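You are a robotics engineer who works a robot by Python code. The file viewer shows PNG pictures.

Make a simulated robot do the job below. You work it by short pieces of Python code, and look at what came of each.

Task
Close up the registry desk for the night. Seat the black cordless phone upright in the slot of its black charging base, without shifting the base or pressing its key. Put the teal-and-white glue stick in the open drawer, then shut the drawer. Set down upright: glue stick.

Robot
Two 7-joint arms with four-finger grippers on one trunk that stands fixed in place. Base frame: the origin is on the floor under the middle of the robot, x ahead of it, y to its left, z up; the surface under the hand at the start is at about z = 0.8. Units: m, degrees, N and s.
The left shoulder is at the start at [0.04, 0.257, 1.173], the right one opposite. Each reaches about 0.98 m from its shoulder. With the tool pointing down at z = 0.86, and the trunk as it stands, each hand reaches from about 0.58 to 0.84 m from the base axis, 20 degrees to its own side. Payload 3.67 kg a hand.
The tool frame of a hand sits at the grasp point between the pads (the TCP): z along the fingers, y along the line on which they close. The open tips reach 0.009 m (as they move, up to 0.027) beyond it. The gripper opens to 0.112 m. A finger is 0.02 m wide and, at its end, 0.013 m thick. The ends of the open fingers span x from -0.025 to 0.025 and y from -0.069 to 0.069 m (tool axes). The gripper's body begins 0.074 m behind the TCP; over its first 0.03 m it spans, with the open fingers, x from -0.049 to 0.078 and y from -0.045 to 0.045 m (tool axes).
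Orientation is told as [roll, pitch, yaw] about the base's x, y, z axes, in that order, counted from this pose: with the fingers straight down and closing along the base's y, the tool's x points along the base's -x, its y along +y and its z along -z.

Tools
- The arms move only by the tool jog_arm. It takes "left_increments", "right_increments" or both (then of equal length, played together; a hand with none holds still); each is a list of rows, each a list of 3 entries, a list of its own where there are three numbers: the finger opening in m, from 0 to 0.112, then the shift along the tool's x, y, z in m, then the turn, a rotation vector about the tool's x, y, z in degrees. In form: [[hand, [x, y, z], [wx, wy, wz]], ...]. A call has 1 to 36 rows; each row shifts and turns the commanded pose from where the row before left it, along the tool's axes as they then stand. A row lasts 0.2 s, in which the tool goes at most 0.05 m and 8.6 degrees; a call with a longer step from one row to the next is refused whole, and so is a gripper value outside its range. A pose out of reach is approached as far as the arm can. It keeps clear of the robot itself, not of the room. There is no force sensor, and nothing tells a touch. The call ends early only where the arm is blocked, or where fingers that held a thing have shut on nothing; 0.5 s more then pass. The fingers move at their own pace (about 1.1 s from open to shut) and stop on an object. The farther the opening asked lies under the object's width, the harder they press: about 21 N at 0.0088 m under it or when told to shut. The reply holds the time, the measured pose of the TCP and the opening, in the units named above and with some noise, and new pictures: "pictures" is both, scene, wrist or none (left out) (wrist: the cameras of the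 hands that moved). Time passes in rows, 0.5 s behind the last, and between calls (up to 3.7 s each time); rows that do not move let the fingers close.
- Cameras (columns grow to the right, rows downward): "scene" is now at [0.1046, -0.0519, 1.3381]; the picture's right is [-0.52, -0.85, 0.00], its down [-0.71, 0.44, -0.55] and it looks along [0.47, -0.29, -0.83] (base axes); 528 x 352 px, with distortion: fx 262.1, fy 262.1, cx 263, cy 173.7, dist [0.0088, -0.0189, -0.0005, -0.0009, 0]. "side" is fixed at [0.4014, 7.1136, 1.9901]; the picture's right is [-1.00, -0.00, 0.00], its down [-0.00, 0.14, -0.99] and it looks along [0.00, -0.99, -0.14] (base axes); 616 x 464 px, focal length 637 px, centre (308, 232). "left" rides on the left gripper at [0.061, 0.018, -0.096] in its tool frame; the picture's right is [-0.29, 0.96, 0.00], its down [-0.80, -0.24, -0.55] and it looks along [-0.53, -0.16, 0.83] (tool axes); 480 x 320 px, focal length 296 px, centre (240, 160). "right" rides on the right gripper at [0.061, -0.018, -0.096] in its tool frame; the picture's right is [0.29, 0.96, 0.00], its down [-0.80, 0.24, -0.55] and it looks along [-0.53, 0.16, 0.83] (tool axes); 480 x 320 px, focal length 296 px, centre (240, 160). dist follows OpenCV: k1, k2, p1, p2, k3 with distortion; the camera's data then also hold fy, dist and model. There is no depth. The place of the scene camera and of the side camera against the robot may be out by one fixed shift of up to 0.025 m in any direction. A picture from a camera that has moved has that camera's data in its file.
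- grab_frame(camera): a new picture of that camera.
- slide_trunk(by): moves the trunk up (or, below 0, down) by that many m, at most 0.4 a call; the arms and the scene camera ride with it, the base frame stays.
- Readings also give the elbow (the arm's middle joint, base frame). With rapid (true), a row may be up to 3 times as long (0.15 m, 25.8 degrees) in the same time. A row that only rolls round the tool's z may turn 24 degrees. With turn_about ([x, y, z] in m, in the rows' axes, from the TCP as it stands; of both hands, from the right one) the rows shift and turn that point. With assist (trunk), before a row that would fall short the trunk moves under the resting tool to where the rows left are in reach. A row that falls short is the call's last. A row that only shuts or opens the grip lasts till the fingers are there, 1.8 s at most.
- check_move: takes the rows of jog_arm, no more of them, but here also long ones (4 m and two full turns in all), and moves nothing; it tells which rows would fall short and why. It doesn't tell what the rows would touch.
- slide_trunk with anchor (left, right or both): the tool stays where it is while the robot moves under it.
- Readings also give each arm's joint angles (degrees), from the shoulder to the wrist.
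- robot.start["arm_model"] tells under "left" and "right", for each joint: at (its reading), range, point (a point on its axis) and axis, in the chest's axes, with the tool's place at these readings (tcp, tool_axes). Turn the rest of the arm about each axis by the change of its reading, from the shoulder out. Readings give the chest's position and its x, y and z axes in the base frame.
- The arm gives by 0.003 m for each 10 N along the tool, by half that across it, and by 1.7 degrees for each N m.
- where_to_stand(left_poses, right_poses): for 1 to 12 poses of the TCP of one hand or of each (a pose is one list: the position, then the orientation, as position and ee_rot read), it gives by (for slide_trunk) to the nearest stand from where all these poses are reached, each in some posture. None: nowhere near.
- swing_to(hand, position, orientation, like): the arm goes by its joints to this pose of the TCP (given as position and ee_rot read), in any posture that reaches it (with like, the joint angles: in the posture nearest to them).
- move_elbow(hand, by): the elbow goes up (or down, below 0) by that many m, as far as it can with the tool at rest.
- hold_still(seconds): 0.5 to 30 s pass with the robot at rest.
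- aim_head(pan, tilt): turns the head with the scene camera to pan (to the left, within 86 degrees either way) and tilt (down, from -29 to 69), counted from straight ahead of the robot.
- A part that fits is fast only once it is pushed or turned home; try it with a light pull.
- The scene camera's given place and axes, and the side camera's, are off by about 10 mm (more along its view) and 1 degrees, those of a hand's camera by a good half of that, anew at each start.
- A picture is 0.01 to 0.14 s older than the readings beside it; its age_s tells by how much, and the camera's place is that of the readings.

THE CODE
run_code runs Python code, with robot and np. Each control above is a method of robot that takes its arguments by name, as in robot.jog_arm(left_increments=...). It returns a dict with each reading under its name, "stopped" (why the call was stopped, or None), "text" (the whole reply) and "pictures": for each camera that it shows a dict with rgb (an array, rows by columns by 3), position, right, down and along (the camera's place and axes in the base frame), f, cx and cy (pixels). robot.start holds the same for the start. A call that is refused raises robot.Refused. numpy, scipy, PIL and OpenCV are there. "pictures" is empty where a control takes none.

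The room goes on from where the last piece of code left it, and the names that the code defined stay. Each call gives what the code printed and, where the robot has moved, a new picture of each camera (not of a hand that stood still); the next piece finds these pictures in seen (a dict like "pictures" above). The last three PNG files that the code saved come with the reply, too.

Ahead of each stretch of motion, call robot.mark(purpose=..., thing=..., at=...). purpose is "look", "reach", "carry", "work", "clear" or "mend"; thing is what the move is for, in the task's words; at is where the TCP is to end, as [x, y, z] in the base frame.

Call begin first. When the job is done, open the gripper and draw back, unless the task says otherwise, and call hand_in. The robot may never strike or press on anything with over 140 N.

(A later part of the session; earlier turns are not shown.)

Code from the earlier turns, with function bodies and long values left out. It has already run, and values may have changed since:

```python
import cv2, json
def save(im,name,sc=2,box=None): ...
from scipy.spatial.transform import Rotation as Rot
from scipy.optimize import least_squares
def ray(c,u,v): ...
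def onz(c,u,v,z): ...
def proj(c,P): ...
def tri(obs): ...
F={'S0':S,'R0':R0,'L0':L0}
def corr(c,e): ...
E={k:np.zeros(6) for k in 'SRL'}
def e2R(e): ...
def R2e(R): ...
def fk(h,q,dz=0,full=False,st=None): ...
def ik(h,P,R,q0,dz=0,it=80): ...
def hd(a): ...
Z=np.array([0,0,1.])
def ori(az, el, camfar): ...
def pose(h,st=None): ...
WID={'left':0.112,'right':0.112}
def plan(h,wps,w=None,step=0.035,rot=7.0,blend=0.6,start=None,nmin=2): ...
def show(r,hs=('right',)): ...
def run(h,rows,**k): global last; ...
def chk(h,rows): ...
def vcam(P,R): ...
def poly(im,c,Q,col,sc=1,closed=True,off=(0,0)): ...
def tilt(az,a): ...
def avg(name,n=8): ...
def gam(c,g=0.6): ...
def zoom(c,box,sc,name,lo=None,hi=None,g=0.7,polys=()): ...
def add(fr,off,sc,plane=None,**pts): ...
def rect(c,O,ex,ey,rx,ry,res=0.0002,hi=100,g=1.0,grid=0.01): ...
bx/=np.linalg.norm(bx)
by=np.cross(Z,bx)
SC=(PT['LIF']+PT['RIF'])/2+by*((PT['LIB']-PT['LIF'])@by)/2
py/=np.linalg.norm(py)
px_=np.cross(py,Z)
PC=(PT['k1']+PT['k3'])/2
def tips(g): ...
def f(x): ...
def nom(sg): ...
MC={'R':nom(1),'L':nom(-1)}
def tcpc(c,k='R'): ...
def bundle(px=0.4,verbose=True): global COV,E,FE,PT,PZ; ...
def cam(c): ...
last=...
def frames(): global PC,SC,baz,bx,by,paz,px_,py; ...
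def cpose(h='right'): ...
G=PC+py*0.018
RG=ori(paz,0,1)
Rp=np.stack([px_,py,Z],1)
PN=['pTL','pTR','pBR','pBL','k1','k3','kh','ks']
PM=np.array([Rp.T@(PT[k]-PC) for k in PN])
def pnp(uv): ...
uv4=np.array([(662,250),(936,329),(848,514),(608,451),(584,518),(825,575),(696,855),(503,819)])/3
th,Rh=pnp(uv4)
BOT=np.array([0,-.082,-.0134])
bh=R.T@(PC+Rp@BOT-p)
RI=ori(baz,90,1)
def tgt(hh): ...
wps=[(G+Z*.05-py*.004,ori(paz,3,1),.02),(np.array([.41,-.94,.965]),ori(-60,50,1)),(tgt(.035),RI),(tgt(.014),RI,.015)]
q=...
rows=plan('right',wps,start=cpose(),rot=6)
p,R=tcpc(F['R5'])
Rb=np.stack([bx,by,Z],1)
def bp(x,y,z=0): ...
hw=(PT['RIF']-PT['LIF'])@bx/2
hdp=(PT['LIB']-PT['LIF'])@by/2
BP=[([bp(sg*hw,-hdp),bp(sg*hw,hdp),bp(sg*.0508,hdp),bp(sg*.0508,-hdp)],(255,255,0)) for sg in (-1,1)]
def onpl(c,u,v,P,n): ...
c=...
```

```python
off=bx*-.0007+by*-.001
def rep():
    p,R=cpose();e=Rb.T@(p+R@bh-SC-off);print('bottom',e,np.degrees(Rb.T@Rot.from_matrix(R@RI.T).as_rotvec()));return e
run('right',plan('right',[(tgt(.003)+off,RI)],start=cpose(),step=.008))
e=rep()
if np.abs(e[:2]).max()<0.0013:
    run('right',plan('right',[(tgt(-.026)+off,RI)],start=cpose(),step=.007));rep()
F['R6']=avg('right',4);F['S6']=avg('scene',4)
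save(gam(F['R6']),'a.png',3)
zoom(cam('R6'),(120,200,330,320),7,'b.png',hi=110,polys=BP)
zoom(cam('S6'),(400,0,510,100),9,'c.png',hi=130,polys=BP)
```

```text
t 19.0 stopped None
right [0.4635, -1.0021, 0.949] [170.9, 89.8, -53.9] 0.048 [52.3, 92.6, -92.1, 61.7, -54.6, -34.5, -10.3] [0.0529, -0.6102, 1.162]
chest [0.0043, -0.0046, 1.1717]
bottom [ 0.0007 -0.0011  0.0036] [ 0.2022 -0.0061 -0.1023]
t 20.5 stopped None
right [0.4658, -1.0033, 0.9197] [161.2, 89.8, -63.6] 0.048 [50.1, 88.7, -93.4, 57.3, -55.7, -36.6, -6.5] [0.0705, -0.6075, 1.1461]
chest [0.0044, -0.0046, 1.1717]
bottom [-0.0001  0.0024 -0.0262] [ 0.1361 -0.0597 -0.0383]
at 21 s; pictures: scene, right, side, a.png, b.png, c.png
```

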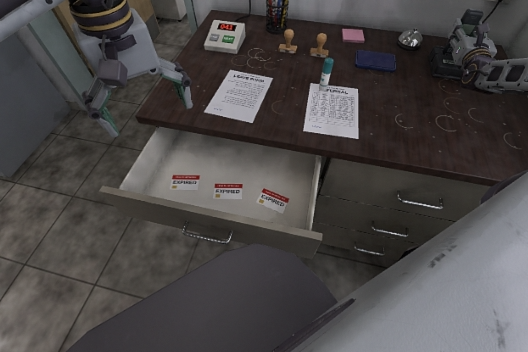

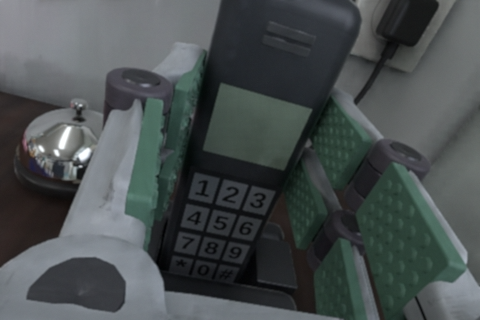

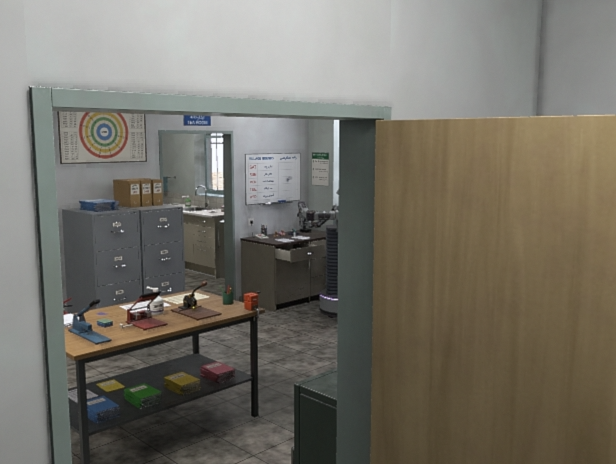

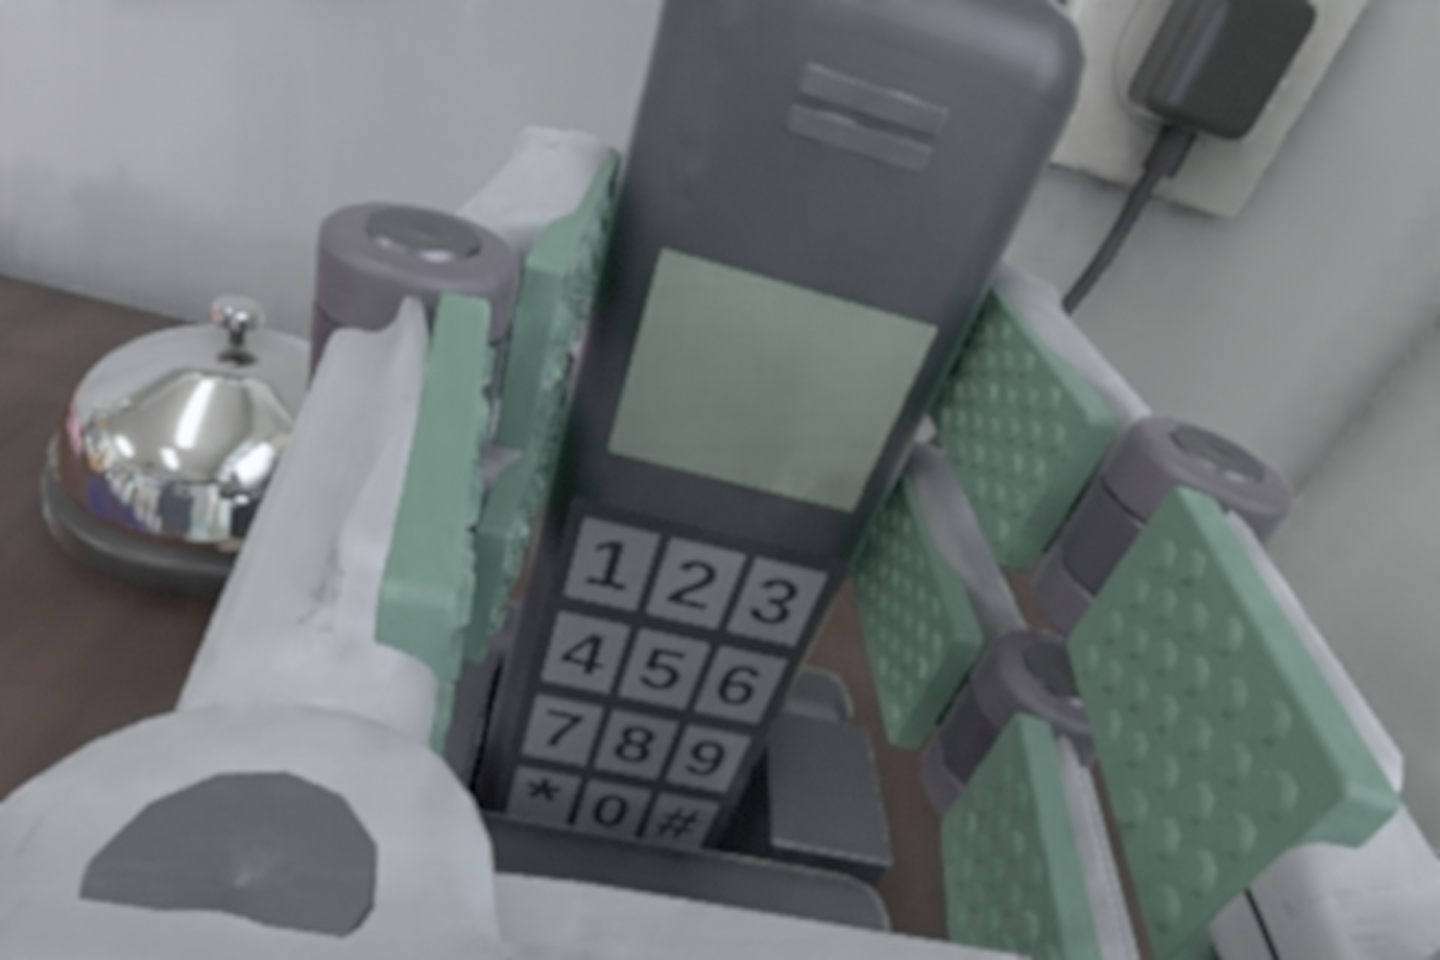

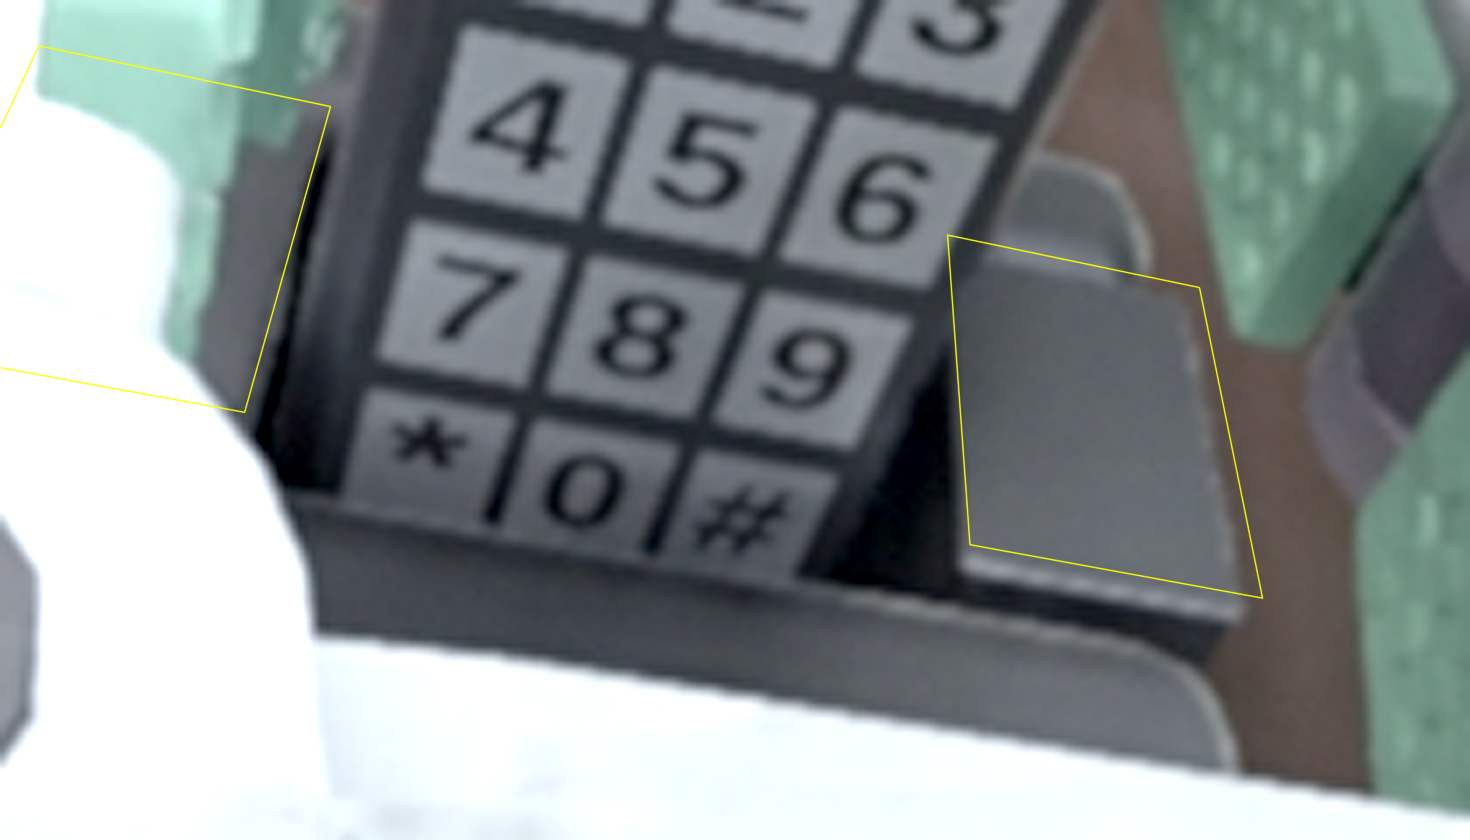

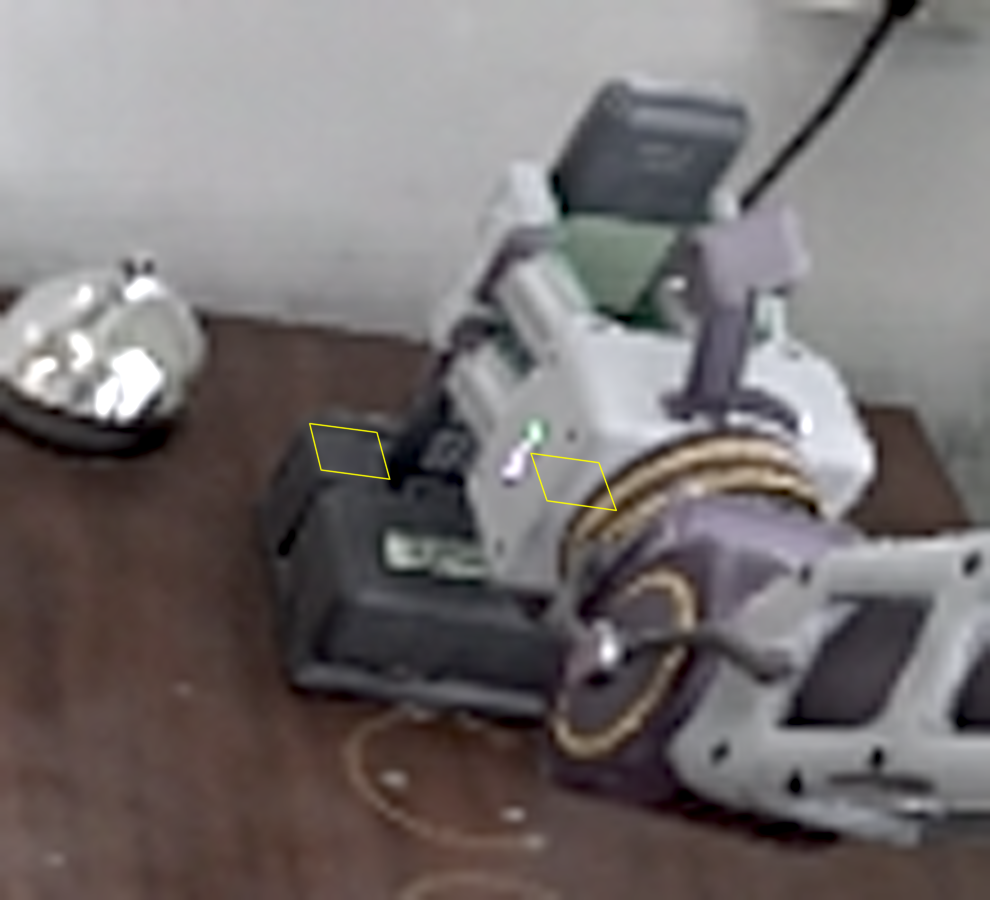

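```python
def nudge(h,d,n=2,w=None):
    p,R=cpose(h);w=WID[h] if w is None else w
    return [[w,(R.T@np.array(d)/n).tolist(),[0,0,0]] for _ in range(n)]
def slip(a,b):
    box=np.s_[170:250,185:270];win=cv2.createHanningWindow((85,80),cv2.CV_64F)
    return cv2.phaseCorrelate(a['rgbf'][box].mean(2),b['rgbf'][box].mean(2),win)
run('right',nudge('right',-by*.0012-Z*.006));rep()
F['R7']=avg('right',4);print(slip(F['R6'],F['R7']),slip(F['R5'],F['R6']))
zoom(cam('R7'),(120,200,330,320),7,'b.png',hi=110,polys=BP)
```

```text
t 21.2 stopped None
right [0.4665, -1.0029, 0.9164] [171.6, 89.5, -53.3] 0.048 [49.6, 88.2, -93.6, 56.8, -55.6, -37.3, -6.2] [0.0725, -0.6074, 1.1431]
chest [0.0042, -0.0041, 1.1717]
bottom [-0.0003  0.0012 -0.0289] [ 0.4139 -0.1376 -0.0668]
((-0.03227766479362515, -0.016458494935370993), 0.9032297419417589) ((-0.01839341591468724, -0.03536485936007949), 0.8728030594693686)
at 21 s; pictures: scene, right, side, b.png
```

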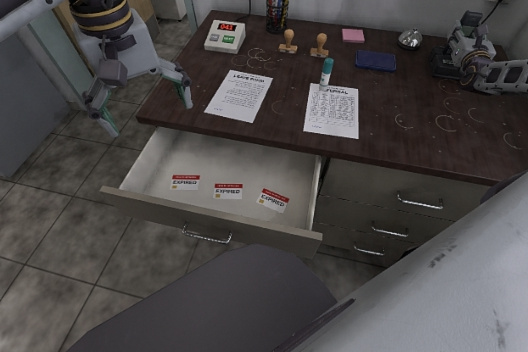

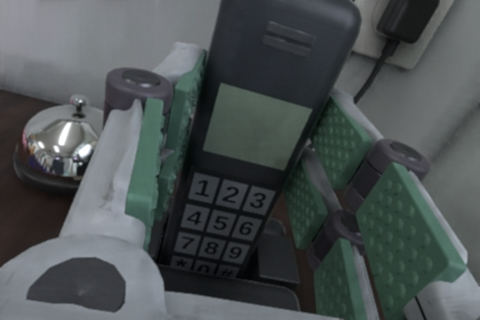

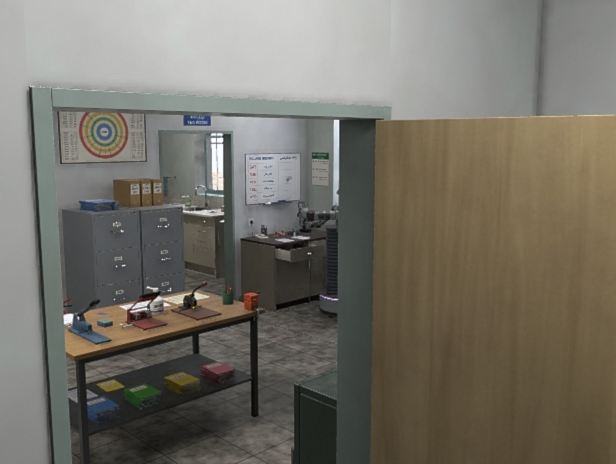

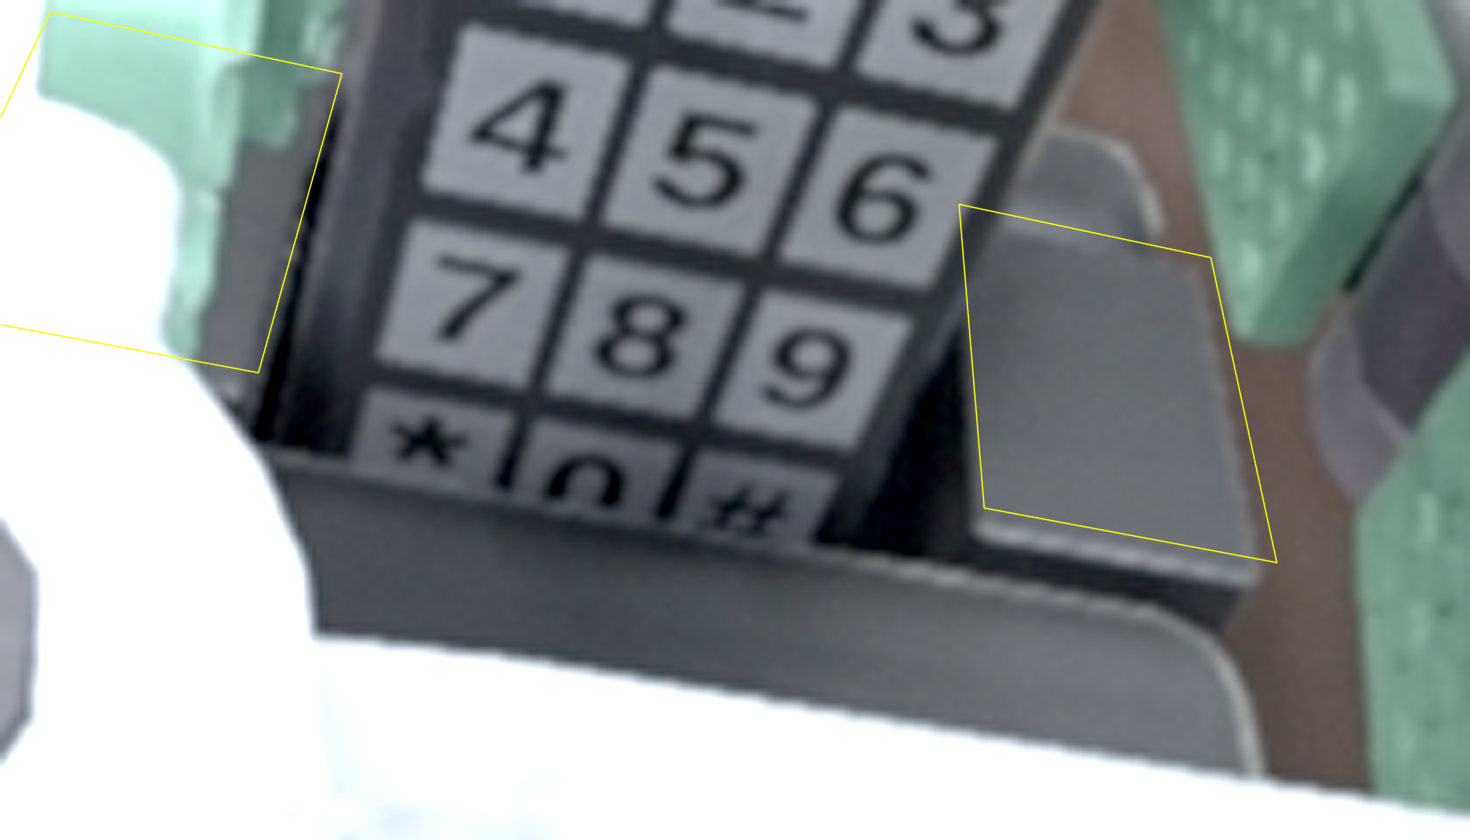

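```python
robot.mark(purpose='work',thing='black cordless phone',at=(cpose()[0]-Z*.001).tolist())
run('right',nudge('right',-by*.0004-Z*.0025,1));rep()
F['R8']=avg('right',4);print(slip(F['R7'],F['R8']))
zoom(cam('R8'),(120,200,330,320),7,'b.png',hi=110,polys=BP)
```

```text
t 21.7 stopped None
right [0.4661, -1.0027, 0.9163] [179.6, 89.2, -45.2] 0.048 [49.4, 87.9, -93.7, 56.4, -55.7, -37.6, -5.7] [0.0733, -0.6051, 1.1428]
chest [0.0042, -0.0026, 1.1719]
bottom [-0.0009  0.0008 -0.0295] [ 0.5893 -0.0254 -0.1938]
((0.07999603631800056, 0.038034730250672055), 0.8831714887711231)
at 22 s; pictures: scene, right, side, b.png
```

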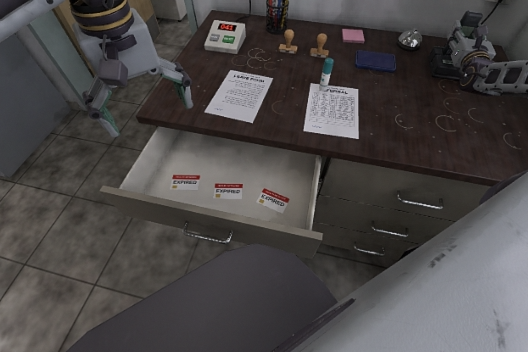

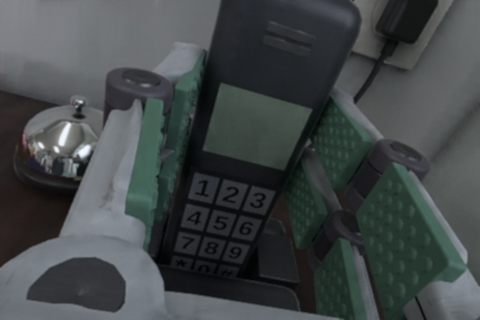

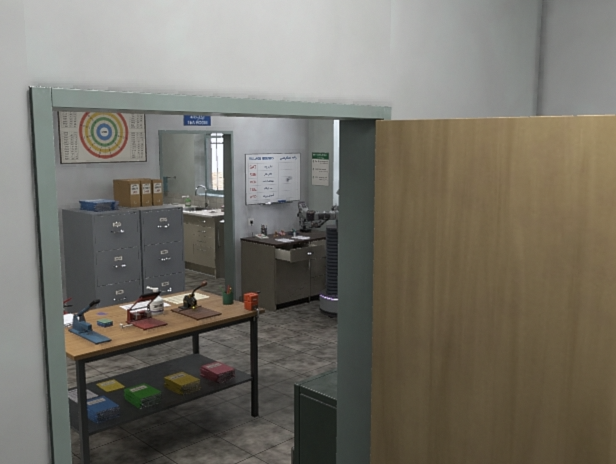

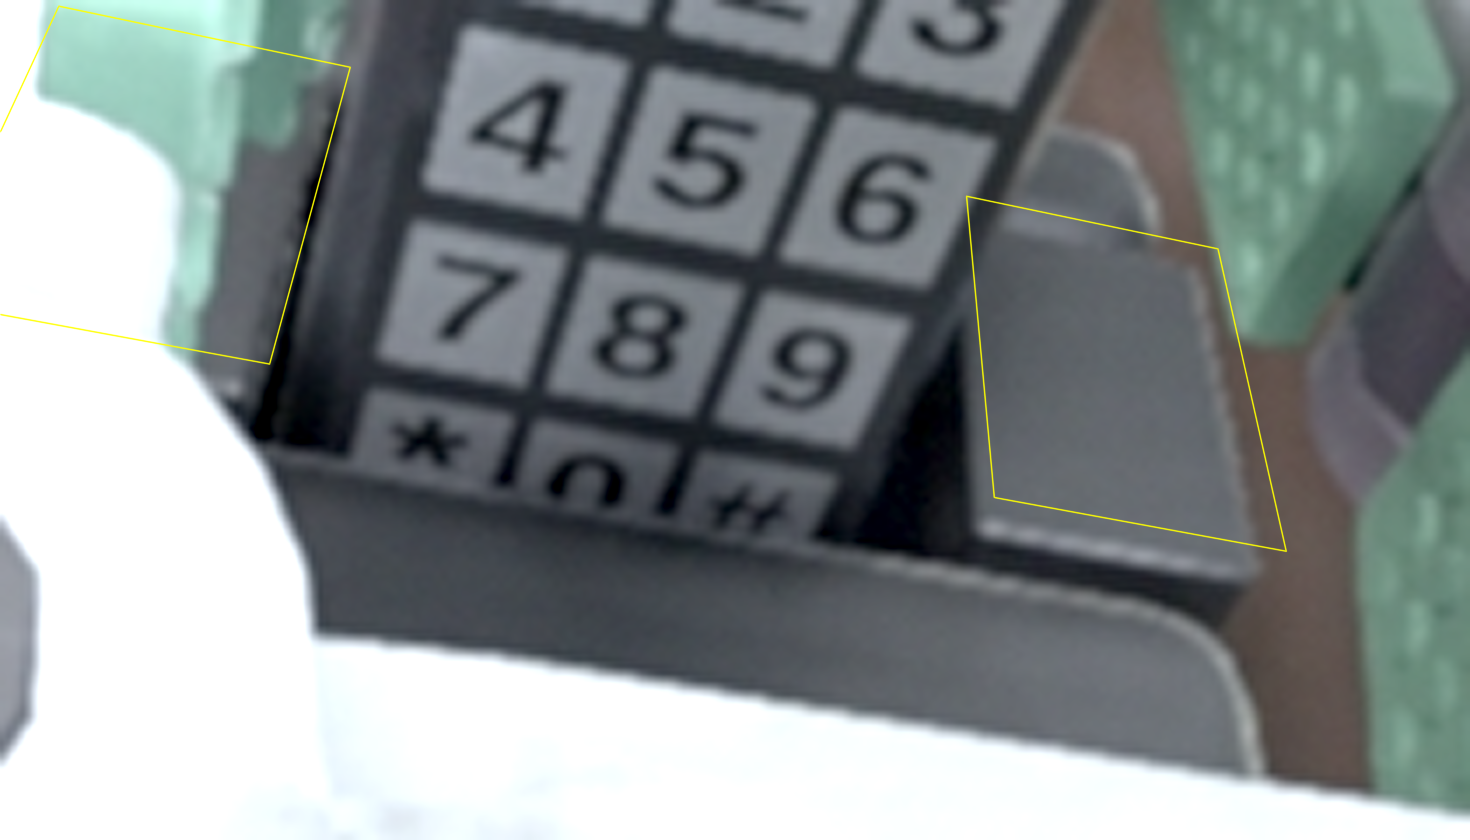

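```python
Sc=cam('S0');zd=PZ['desk'];zf=PZ['floor']
a=onz(Sc,411/3,349/3,zd);b=onz(Sc,1520/3,548/3,zd)
T_=(b-a)/np.linalg.norm(b-a);N_=np.cross(Z,T_);daz=np.degrees(np.arctan2(N_[1],N_[0]));RD=np.stack([T_,N_,Z],1)
print(daz,RD.T@a)
for k in ('c1','c2','c3','drFL','gtop','dFL'): print(k,RD.T@PT[k])
print('stick base',onz(Sc,970/3,266/3,zd),onz(cam('R0'),548/3,372/3,zd))
save(np.vstack([rect(cam(c),Z*zf,T_,N_,(-.55,.15),(.3,.7),res=.001,hi=220,grid=.05) for c in ('L0','R0','S1')]),'a.png',1)
GS_=PT['gtop'].copy();RV=ori(daz,0,1)
p,R=cpose();Rc=RI;pc=p-Z*.001
wps=[(pc-by*.07+Z*.008,RI,.022),(RD@[.2,.87,.975],ori(daz,42,1)),(np.r_[GS_[:2],.955],RV)]
rowsA=[[0.034,[.0035,0,0],[0,0,0]],[0.068,[0,0,0],[0,0,0]]]
rowsB=plan('right',wps,w=.068,start=(pc,Rc))
chk('right',rowsA+rowsB)
def long(h,wps,w):
    P,R=cpose(h);rows=[]
    for a in wps:
        rows.append([w,(R.T@(a[0]-P)).tolist(),np.degrees(Rot.from_matrix(R.T@a[1]).as_rotvec()).tolist()]);P,R=a[0],a[1]
    return rows
for t,n in ((-.13,.44),(-.15,.5),(-.05,.44)):
    chk('right',long('right',wps+[(np.r_[GS_[:2],.865],RV),(np.r_[GS_[:2],.92],RV),(RD@[t,n,.91],RV),(RD@[t,n,.70],RV)],.068))
```

```text
-44.8842011089729 [-0.5106  0.587   0.7977]
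c1 [-0.3917  0.4733  0.6366]
c2 [-0.2518  0.4741  0.6365]
c3 [-0.1196  0.4876  0.6367]
drFL [-0.4693  0.3777  0.7517]
gtop [-0.0044  0.833   0.8931]
dFL [-0.5121  0.5881  0.7977]
stick base [ 0.5931 -0.5849  0.7977] [ 0.5968 -0.5847  0.7977]
20 every row is in reach
7 every row is in reach
7 every row is in reach
7 every row is in reach
at 22 s; pictures: scene, side, a.png
```

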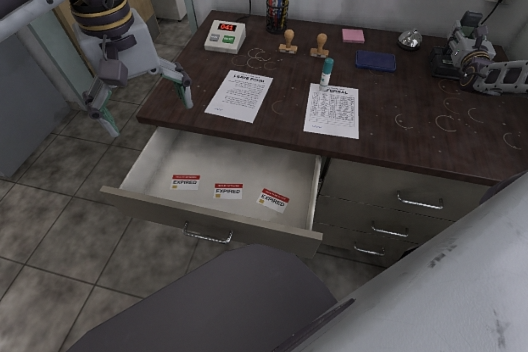

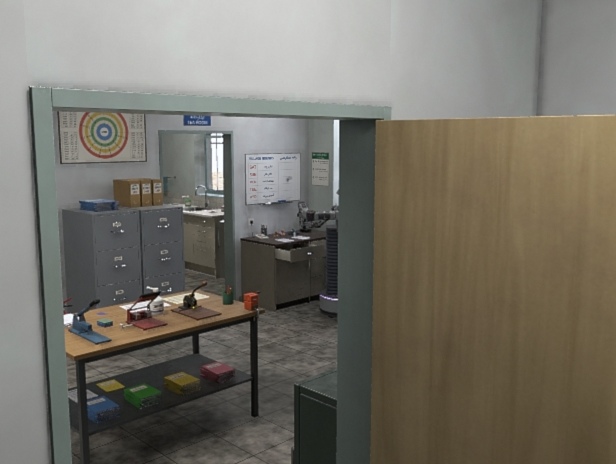

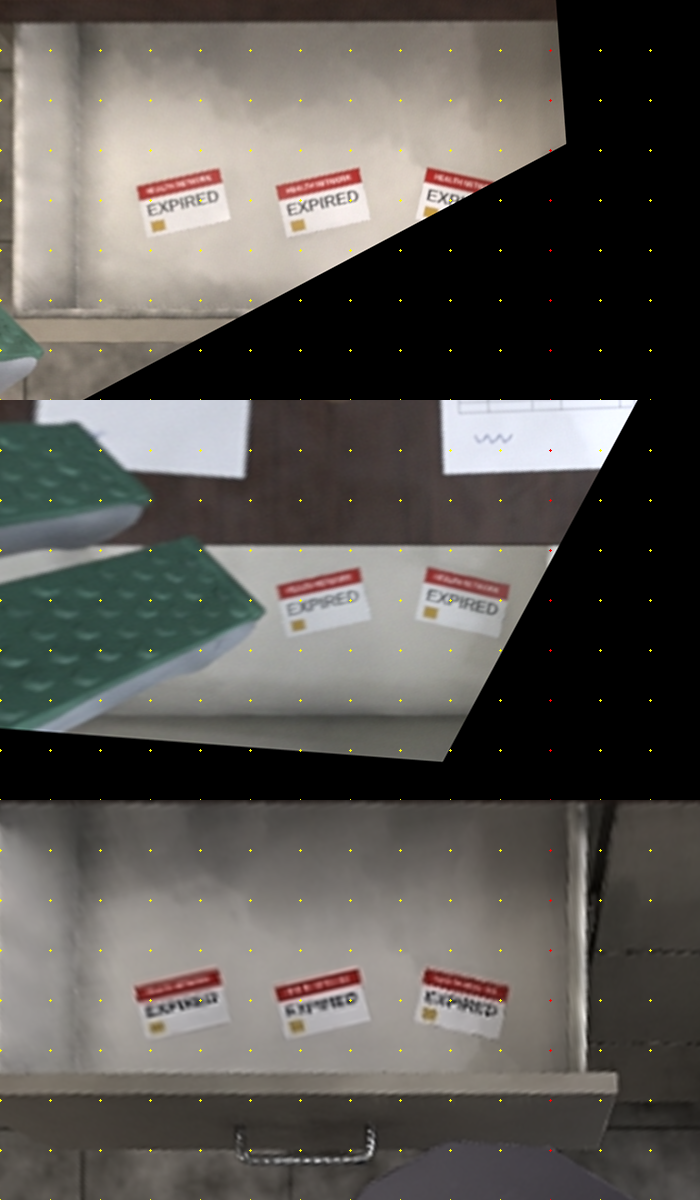

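```python
robot.mark(purpose='clear',thing='black cordless phone',at=wps[0][0].tolist())
run('right',rowsA+plan('right',wps[:1],w=.068,start=(pc,Rc)))
F['R9']=avg('right',4);F['S9']=avg('scene',4)
save(gam(F['R9']),'a.png',3)
zoom(cam('S9'),(400,0,510,100),9,'c.png',hi=130,polys=BP)
```

```text
t 23.9 stopped None
right [0.4147, -0.9518, 0.9226] [142.2, 89.8, -82.8] 0.0675 [47.1, 100.0, -94.8, 77.4, -49.3, -45.2, -13.5] [0.018, -0.6063, 1.1946]
chest [0.0043, -0.004, 1.1726]
at 24 s; pictures: scene, right, side, a.png, c.png
```

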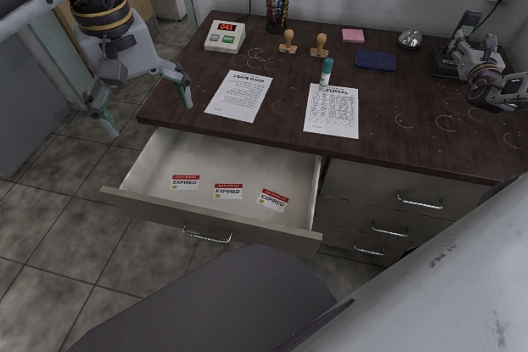

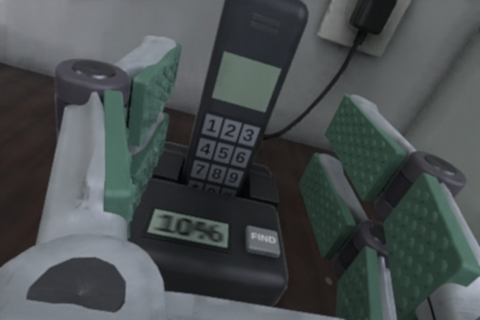

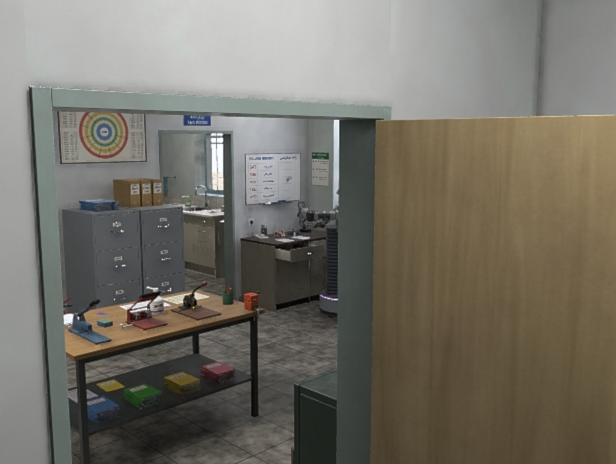

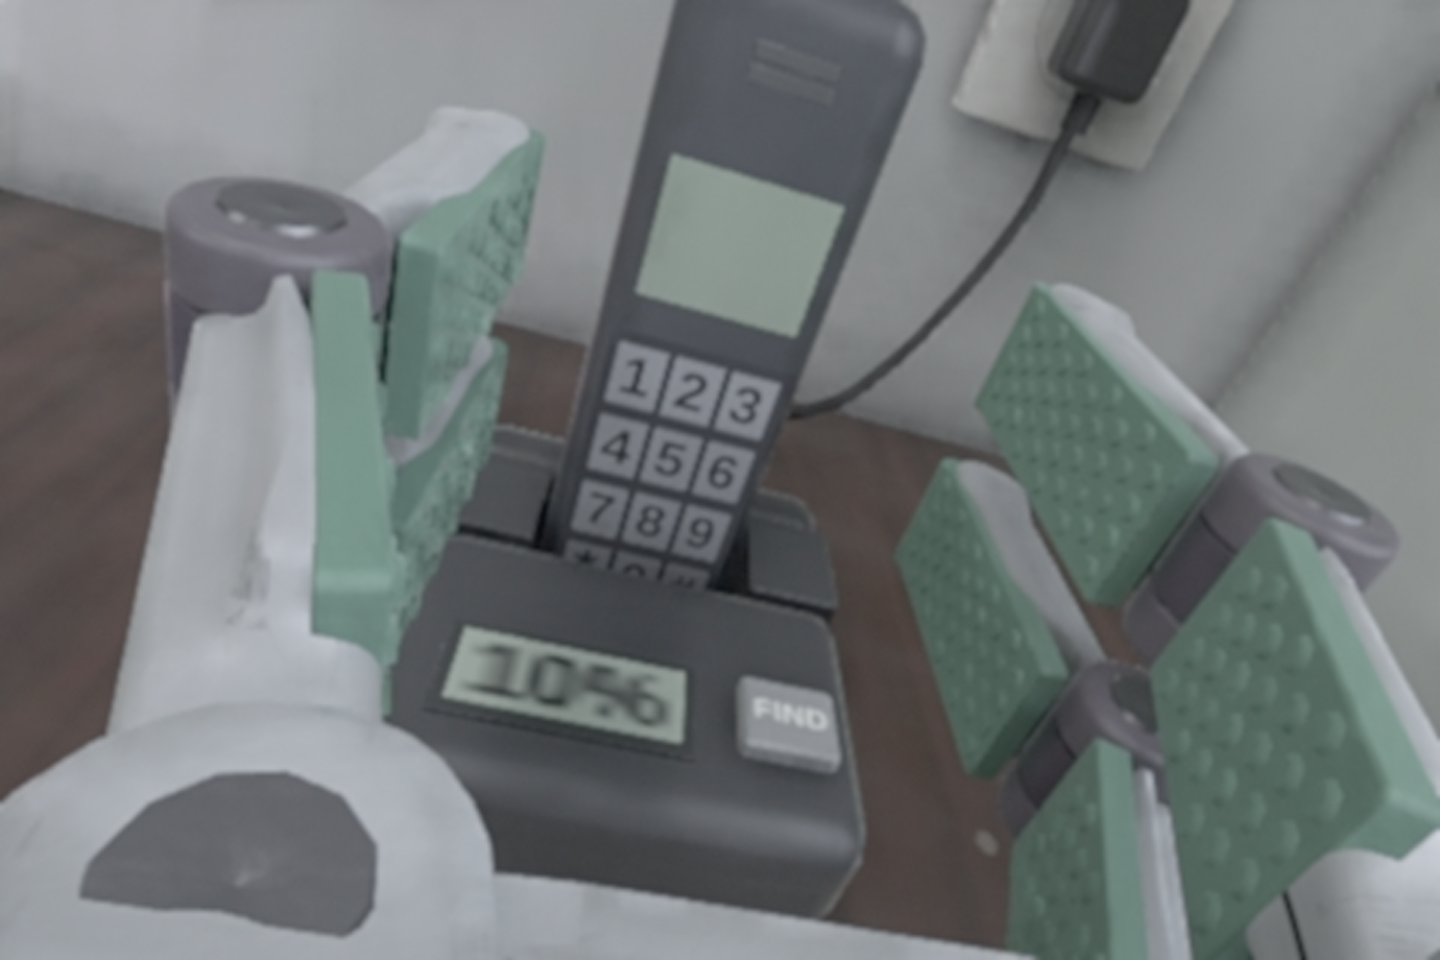

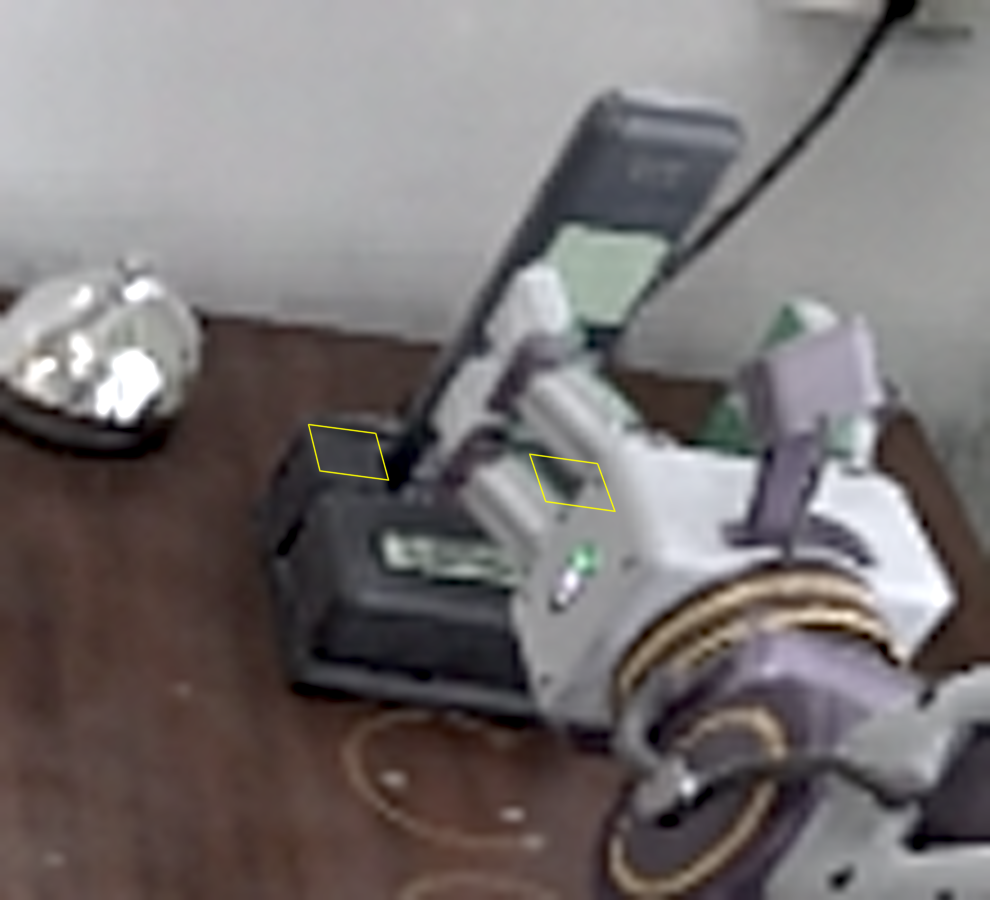

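```python
wps=[(RD@[.23,.885,.96],ori(daz,48,1)),(np.r_[GS_[:2],.95],RV)]
rows=plan('right',wps,w=.06,start=cpose(),rot=6)
robot.mark(purpose='reach',thing='glue stick',at=[float(GS_[0]),float(GS_[1]),.865])
run('right',rows)
F['R10']=avg('right',4);F['S10']=avg('scene',4)
p,R=tcpc(F['R10']);print(p,R2e(R))
def circ(C,r,z): return np.array([[C[0]+r*np.cos(a),C[1]+r*np.sin(a),z] for a in np.linspace(0,2*np.pi,24)])
zoom(cam('R10'),(0,0,480,320),3,'a.png',polys=[(circ(GS_,.0125,z),(255,0,0)) for z in (zd,.893)])
zoom(cam('S9'),(300,50,360,100),16,'b.png',polys=[(circ(GS_,.0125,z),(255,0,0)) for z in (zd,.893)])
```

```text
t 28.8 stopped None
right [0.5932, -0.5863, 0.9502] [0.1, 0.1, 135.6] 0.0597 [-44.7, 124.5, 19.1, 74.6, 123.0, -69.3, -137.8] [0.2064, -0.5388, 1.3017]
chest [0.0059, -0.0025, 1.1721]
[ 0.5918 -0.5864  0.9501] [  0.1153   0.0616 135.5878]
at 29 s; pictures: scene, right, side, a.png, b.png
```

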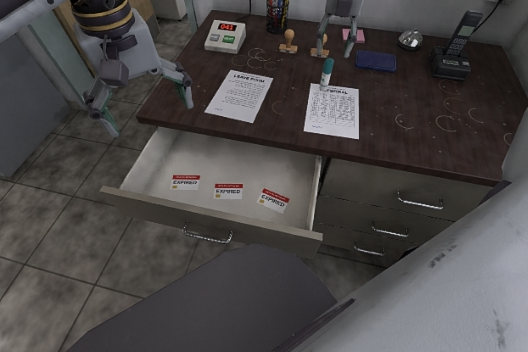

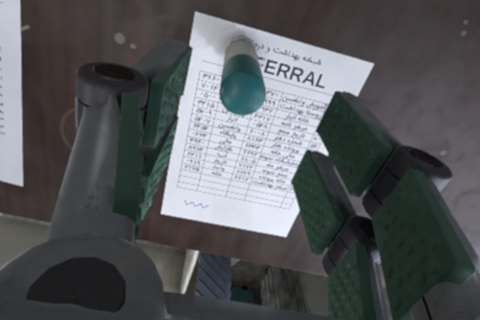

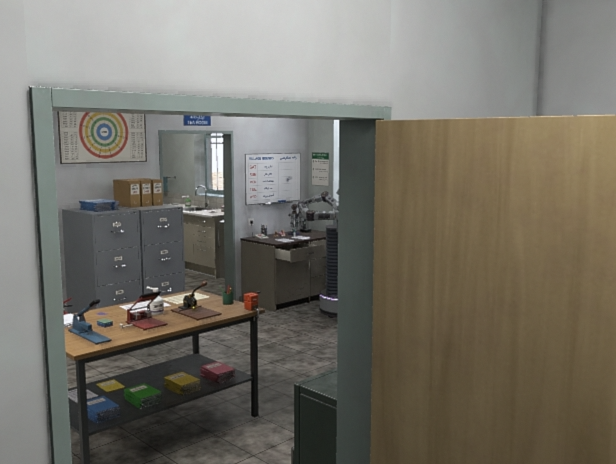

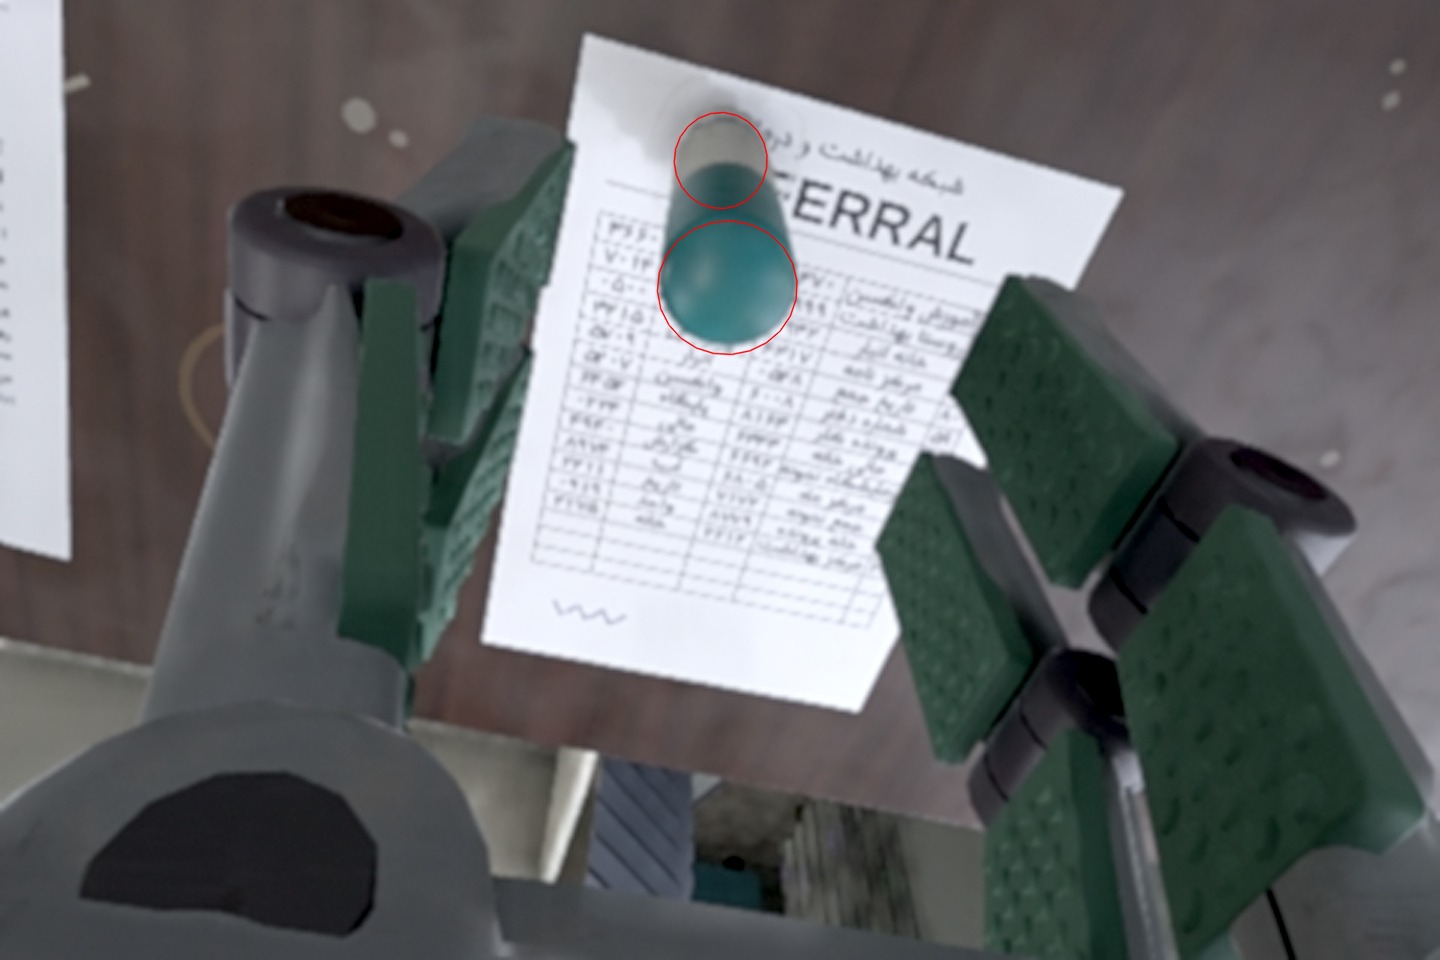

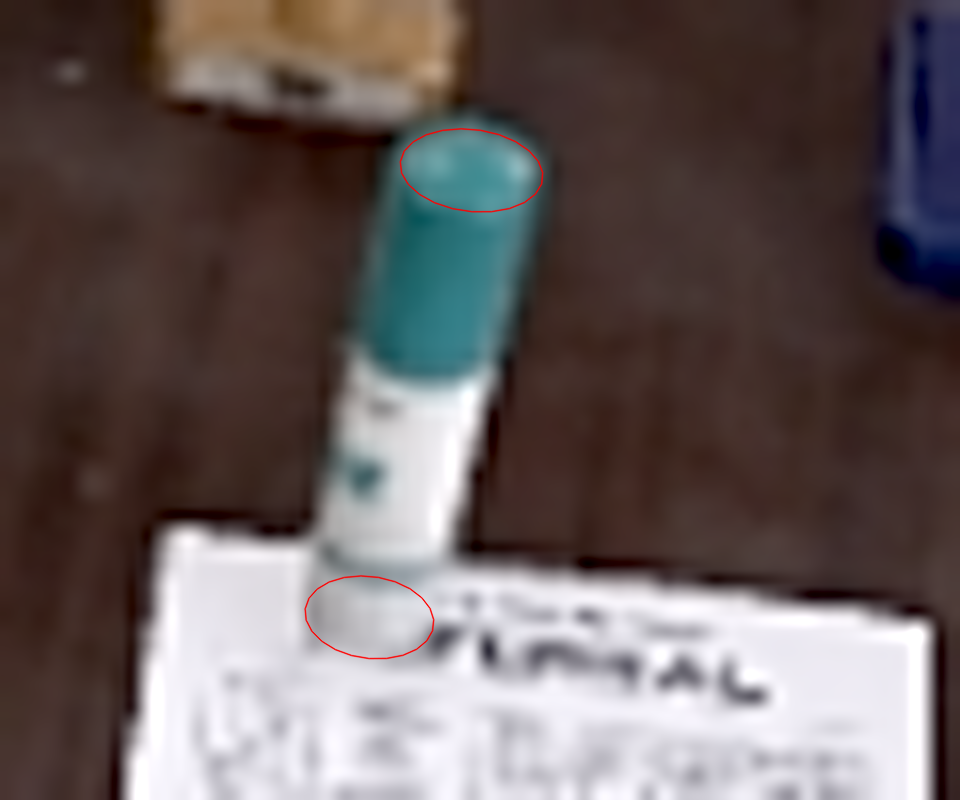

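```python
GG=np.r_[GS_[:2],.863]+N_*.0003
rows=plan('right',[(GG,RV)],w=.06,start=cpose(),step=.022)+[[.06,[0,0,0],[0,0,0]],[.013,[0,0,0],[0,0,0]]]
run('right',rows)
F['R11']=avg('right',4);pg,Rg=tcpc(F['R11']);print(pg,R2e(Rg),GG,R2e(RV))
zoom(cam('R11'),(0,0,480,320),3,'a.png',polys=[(circ(GS_,.0125,z),(255,0,0)) for z in (zd,.893)])
zoom(cam('S1'),(90,110,340,270),6,'b.png')
zoom(cam('S10'),(290,140,510,280),7,'c.png')
```

```text
t 31.4 stopped None
right [0.5955, -0.587, 0.8645] [0.0, -0.1, 135.0] 0.0227 [-56.1, 126.0, 20.5, 72.0, 125.1, -60.8, -138.5] [0.2382, -0.535, 1.2683]
chest [0.0062, -0.0025, 1.1721]
[ 0.5943 -0.584   0.864 ] [  0.0537  -0.3533 135.0115] [ 0.5936 -0.585   0.863 ] [  0.       0.     135.1158]
at 31 s; pictures: scene, right, side, a.png, b.png, c.png
```

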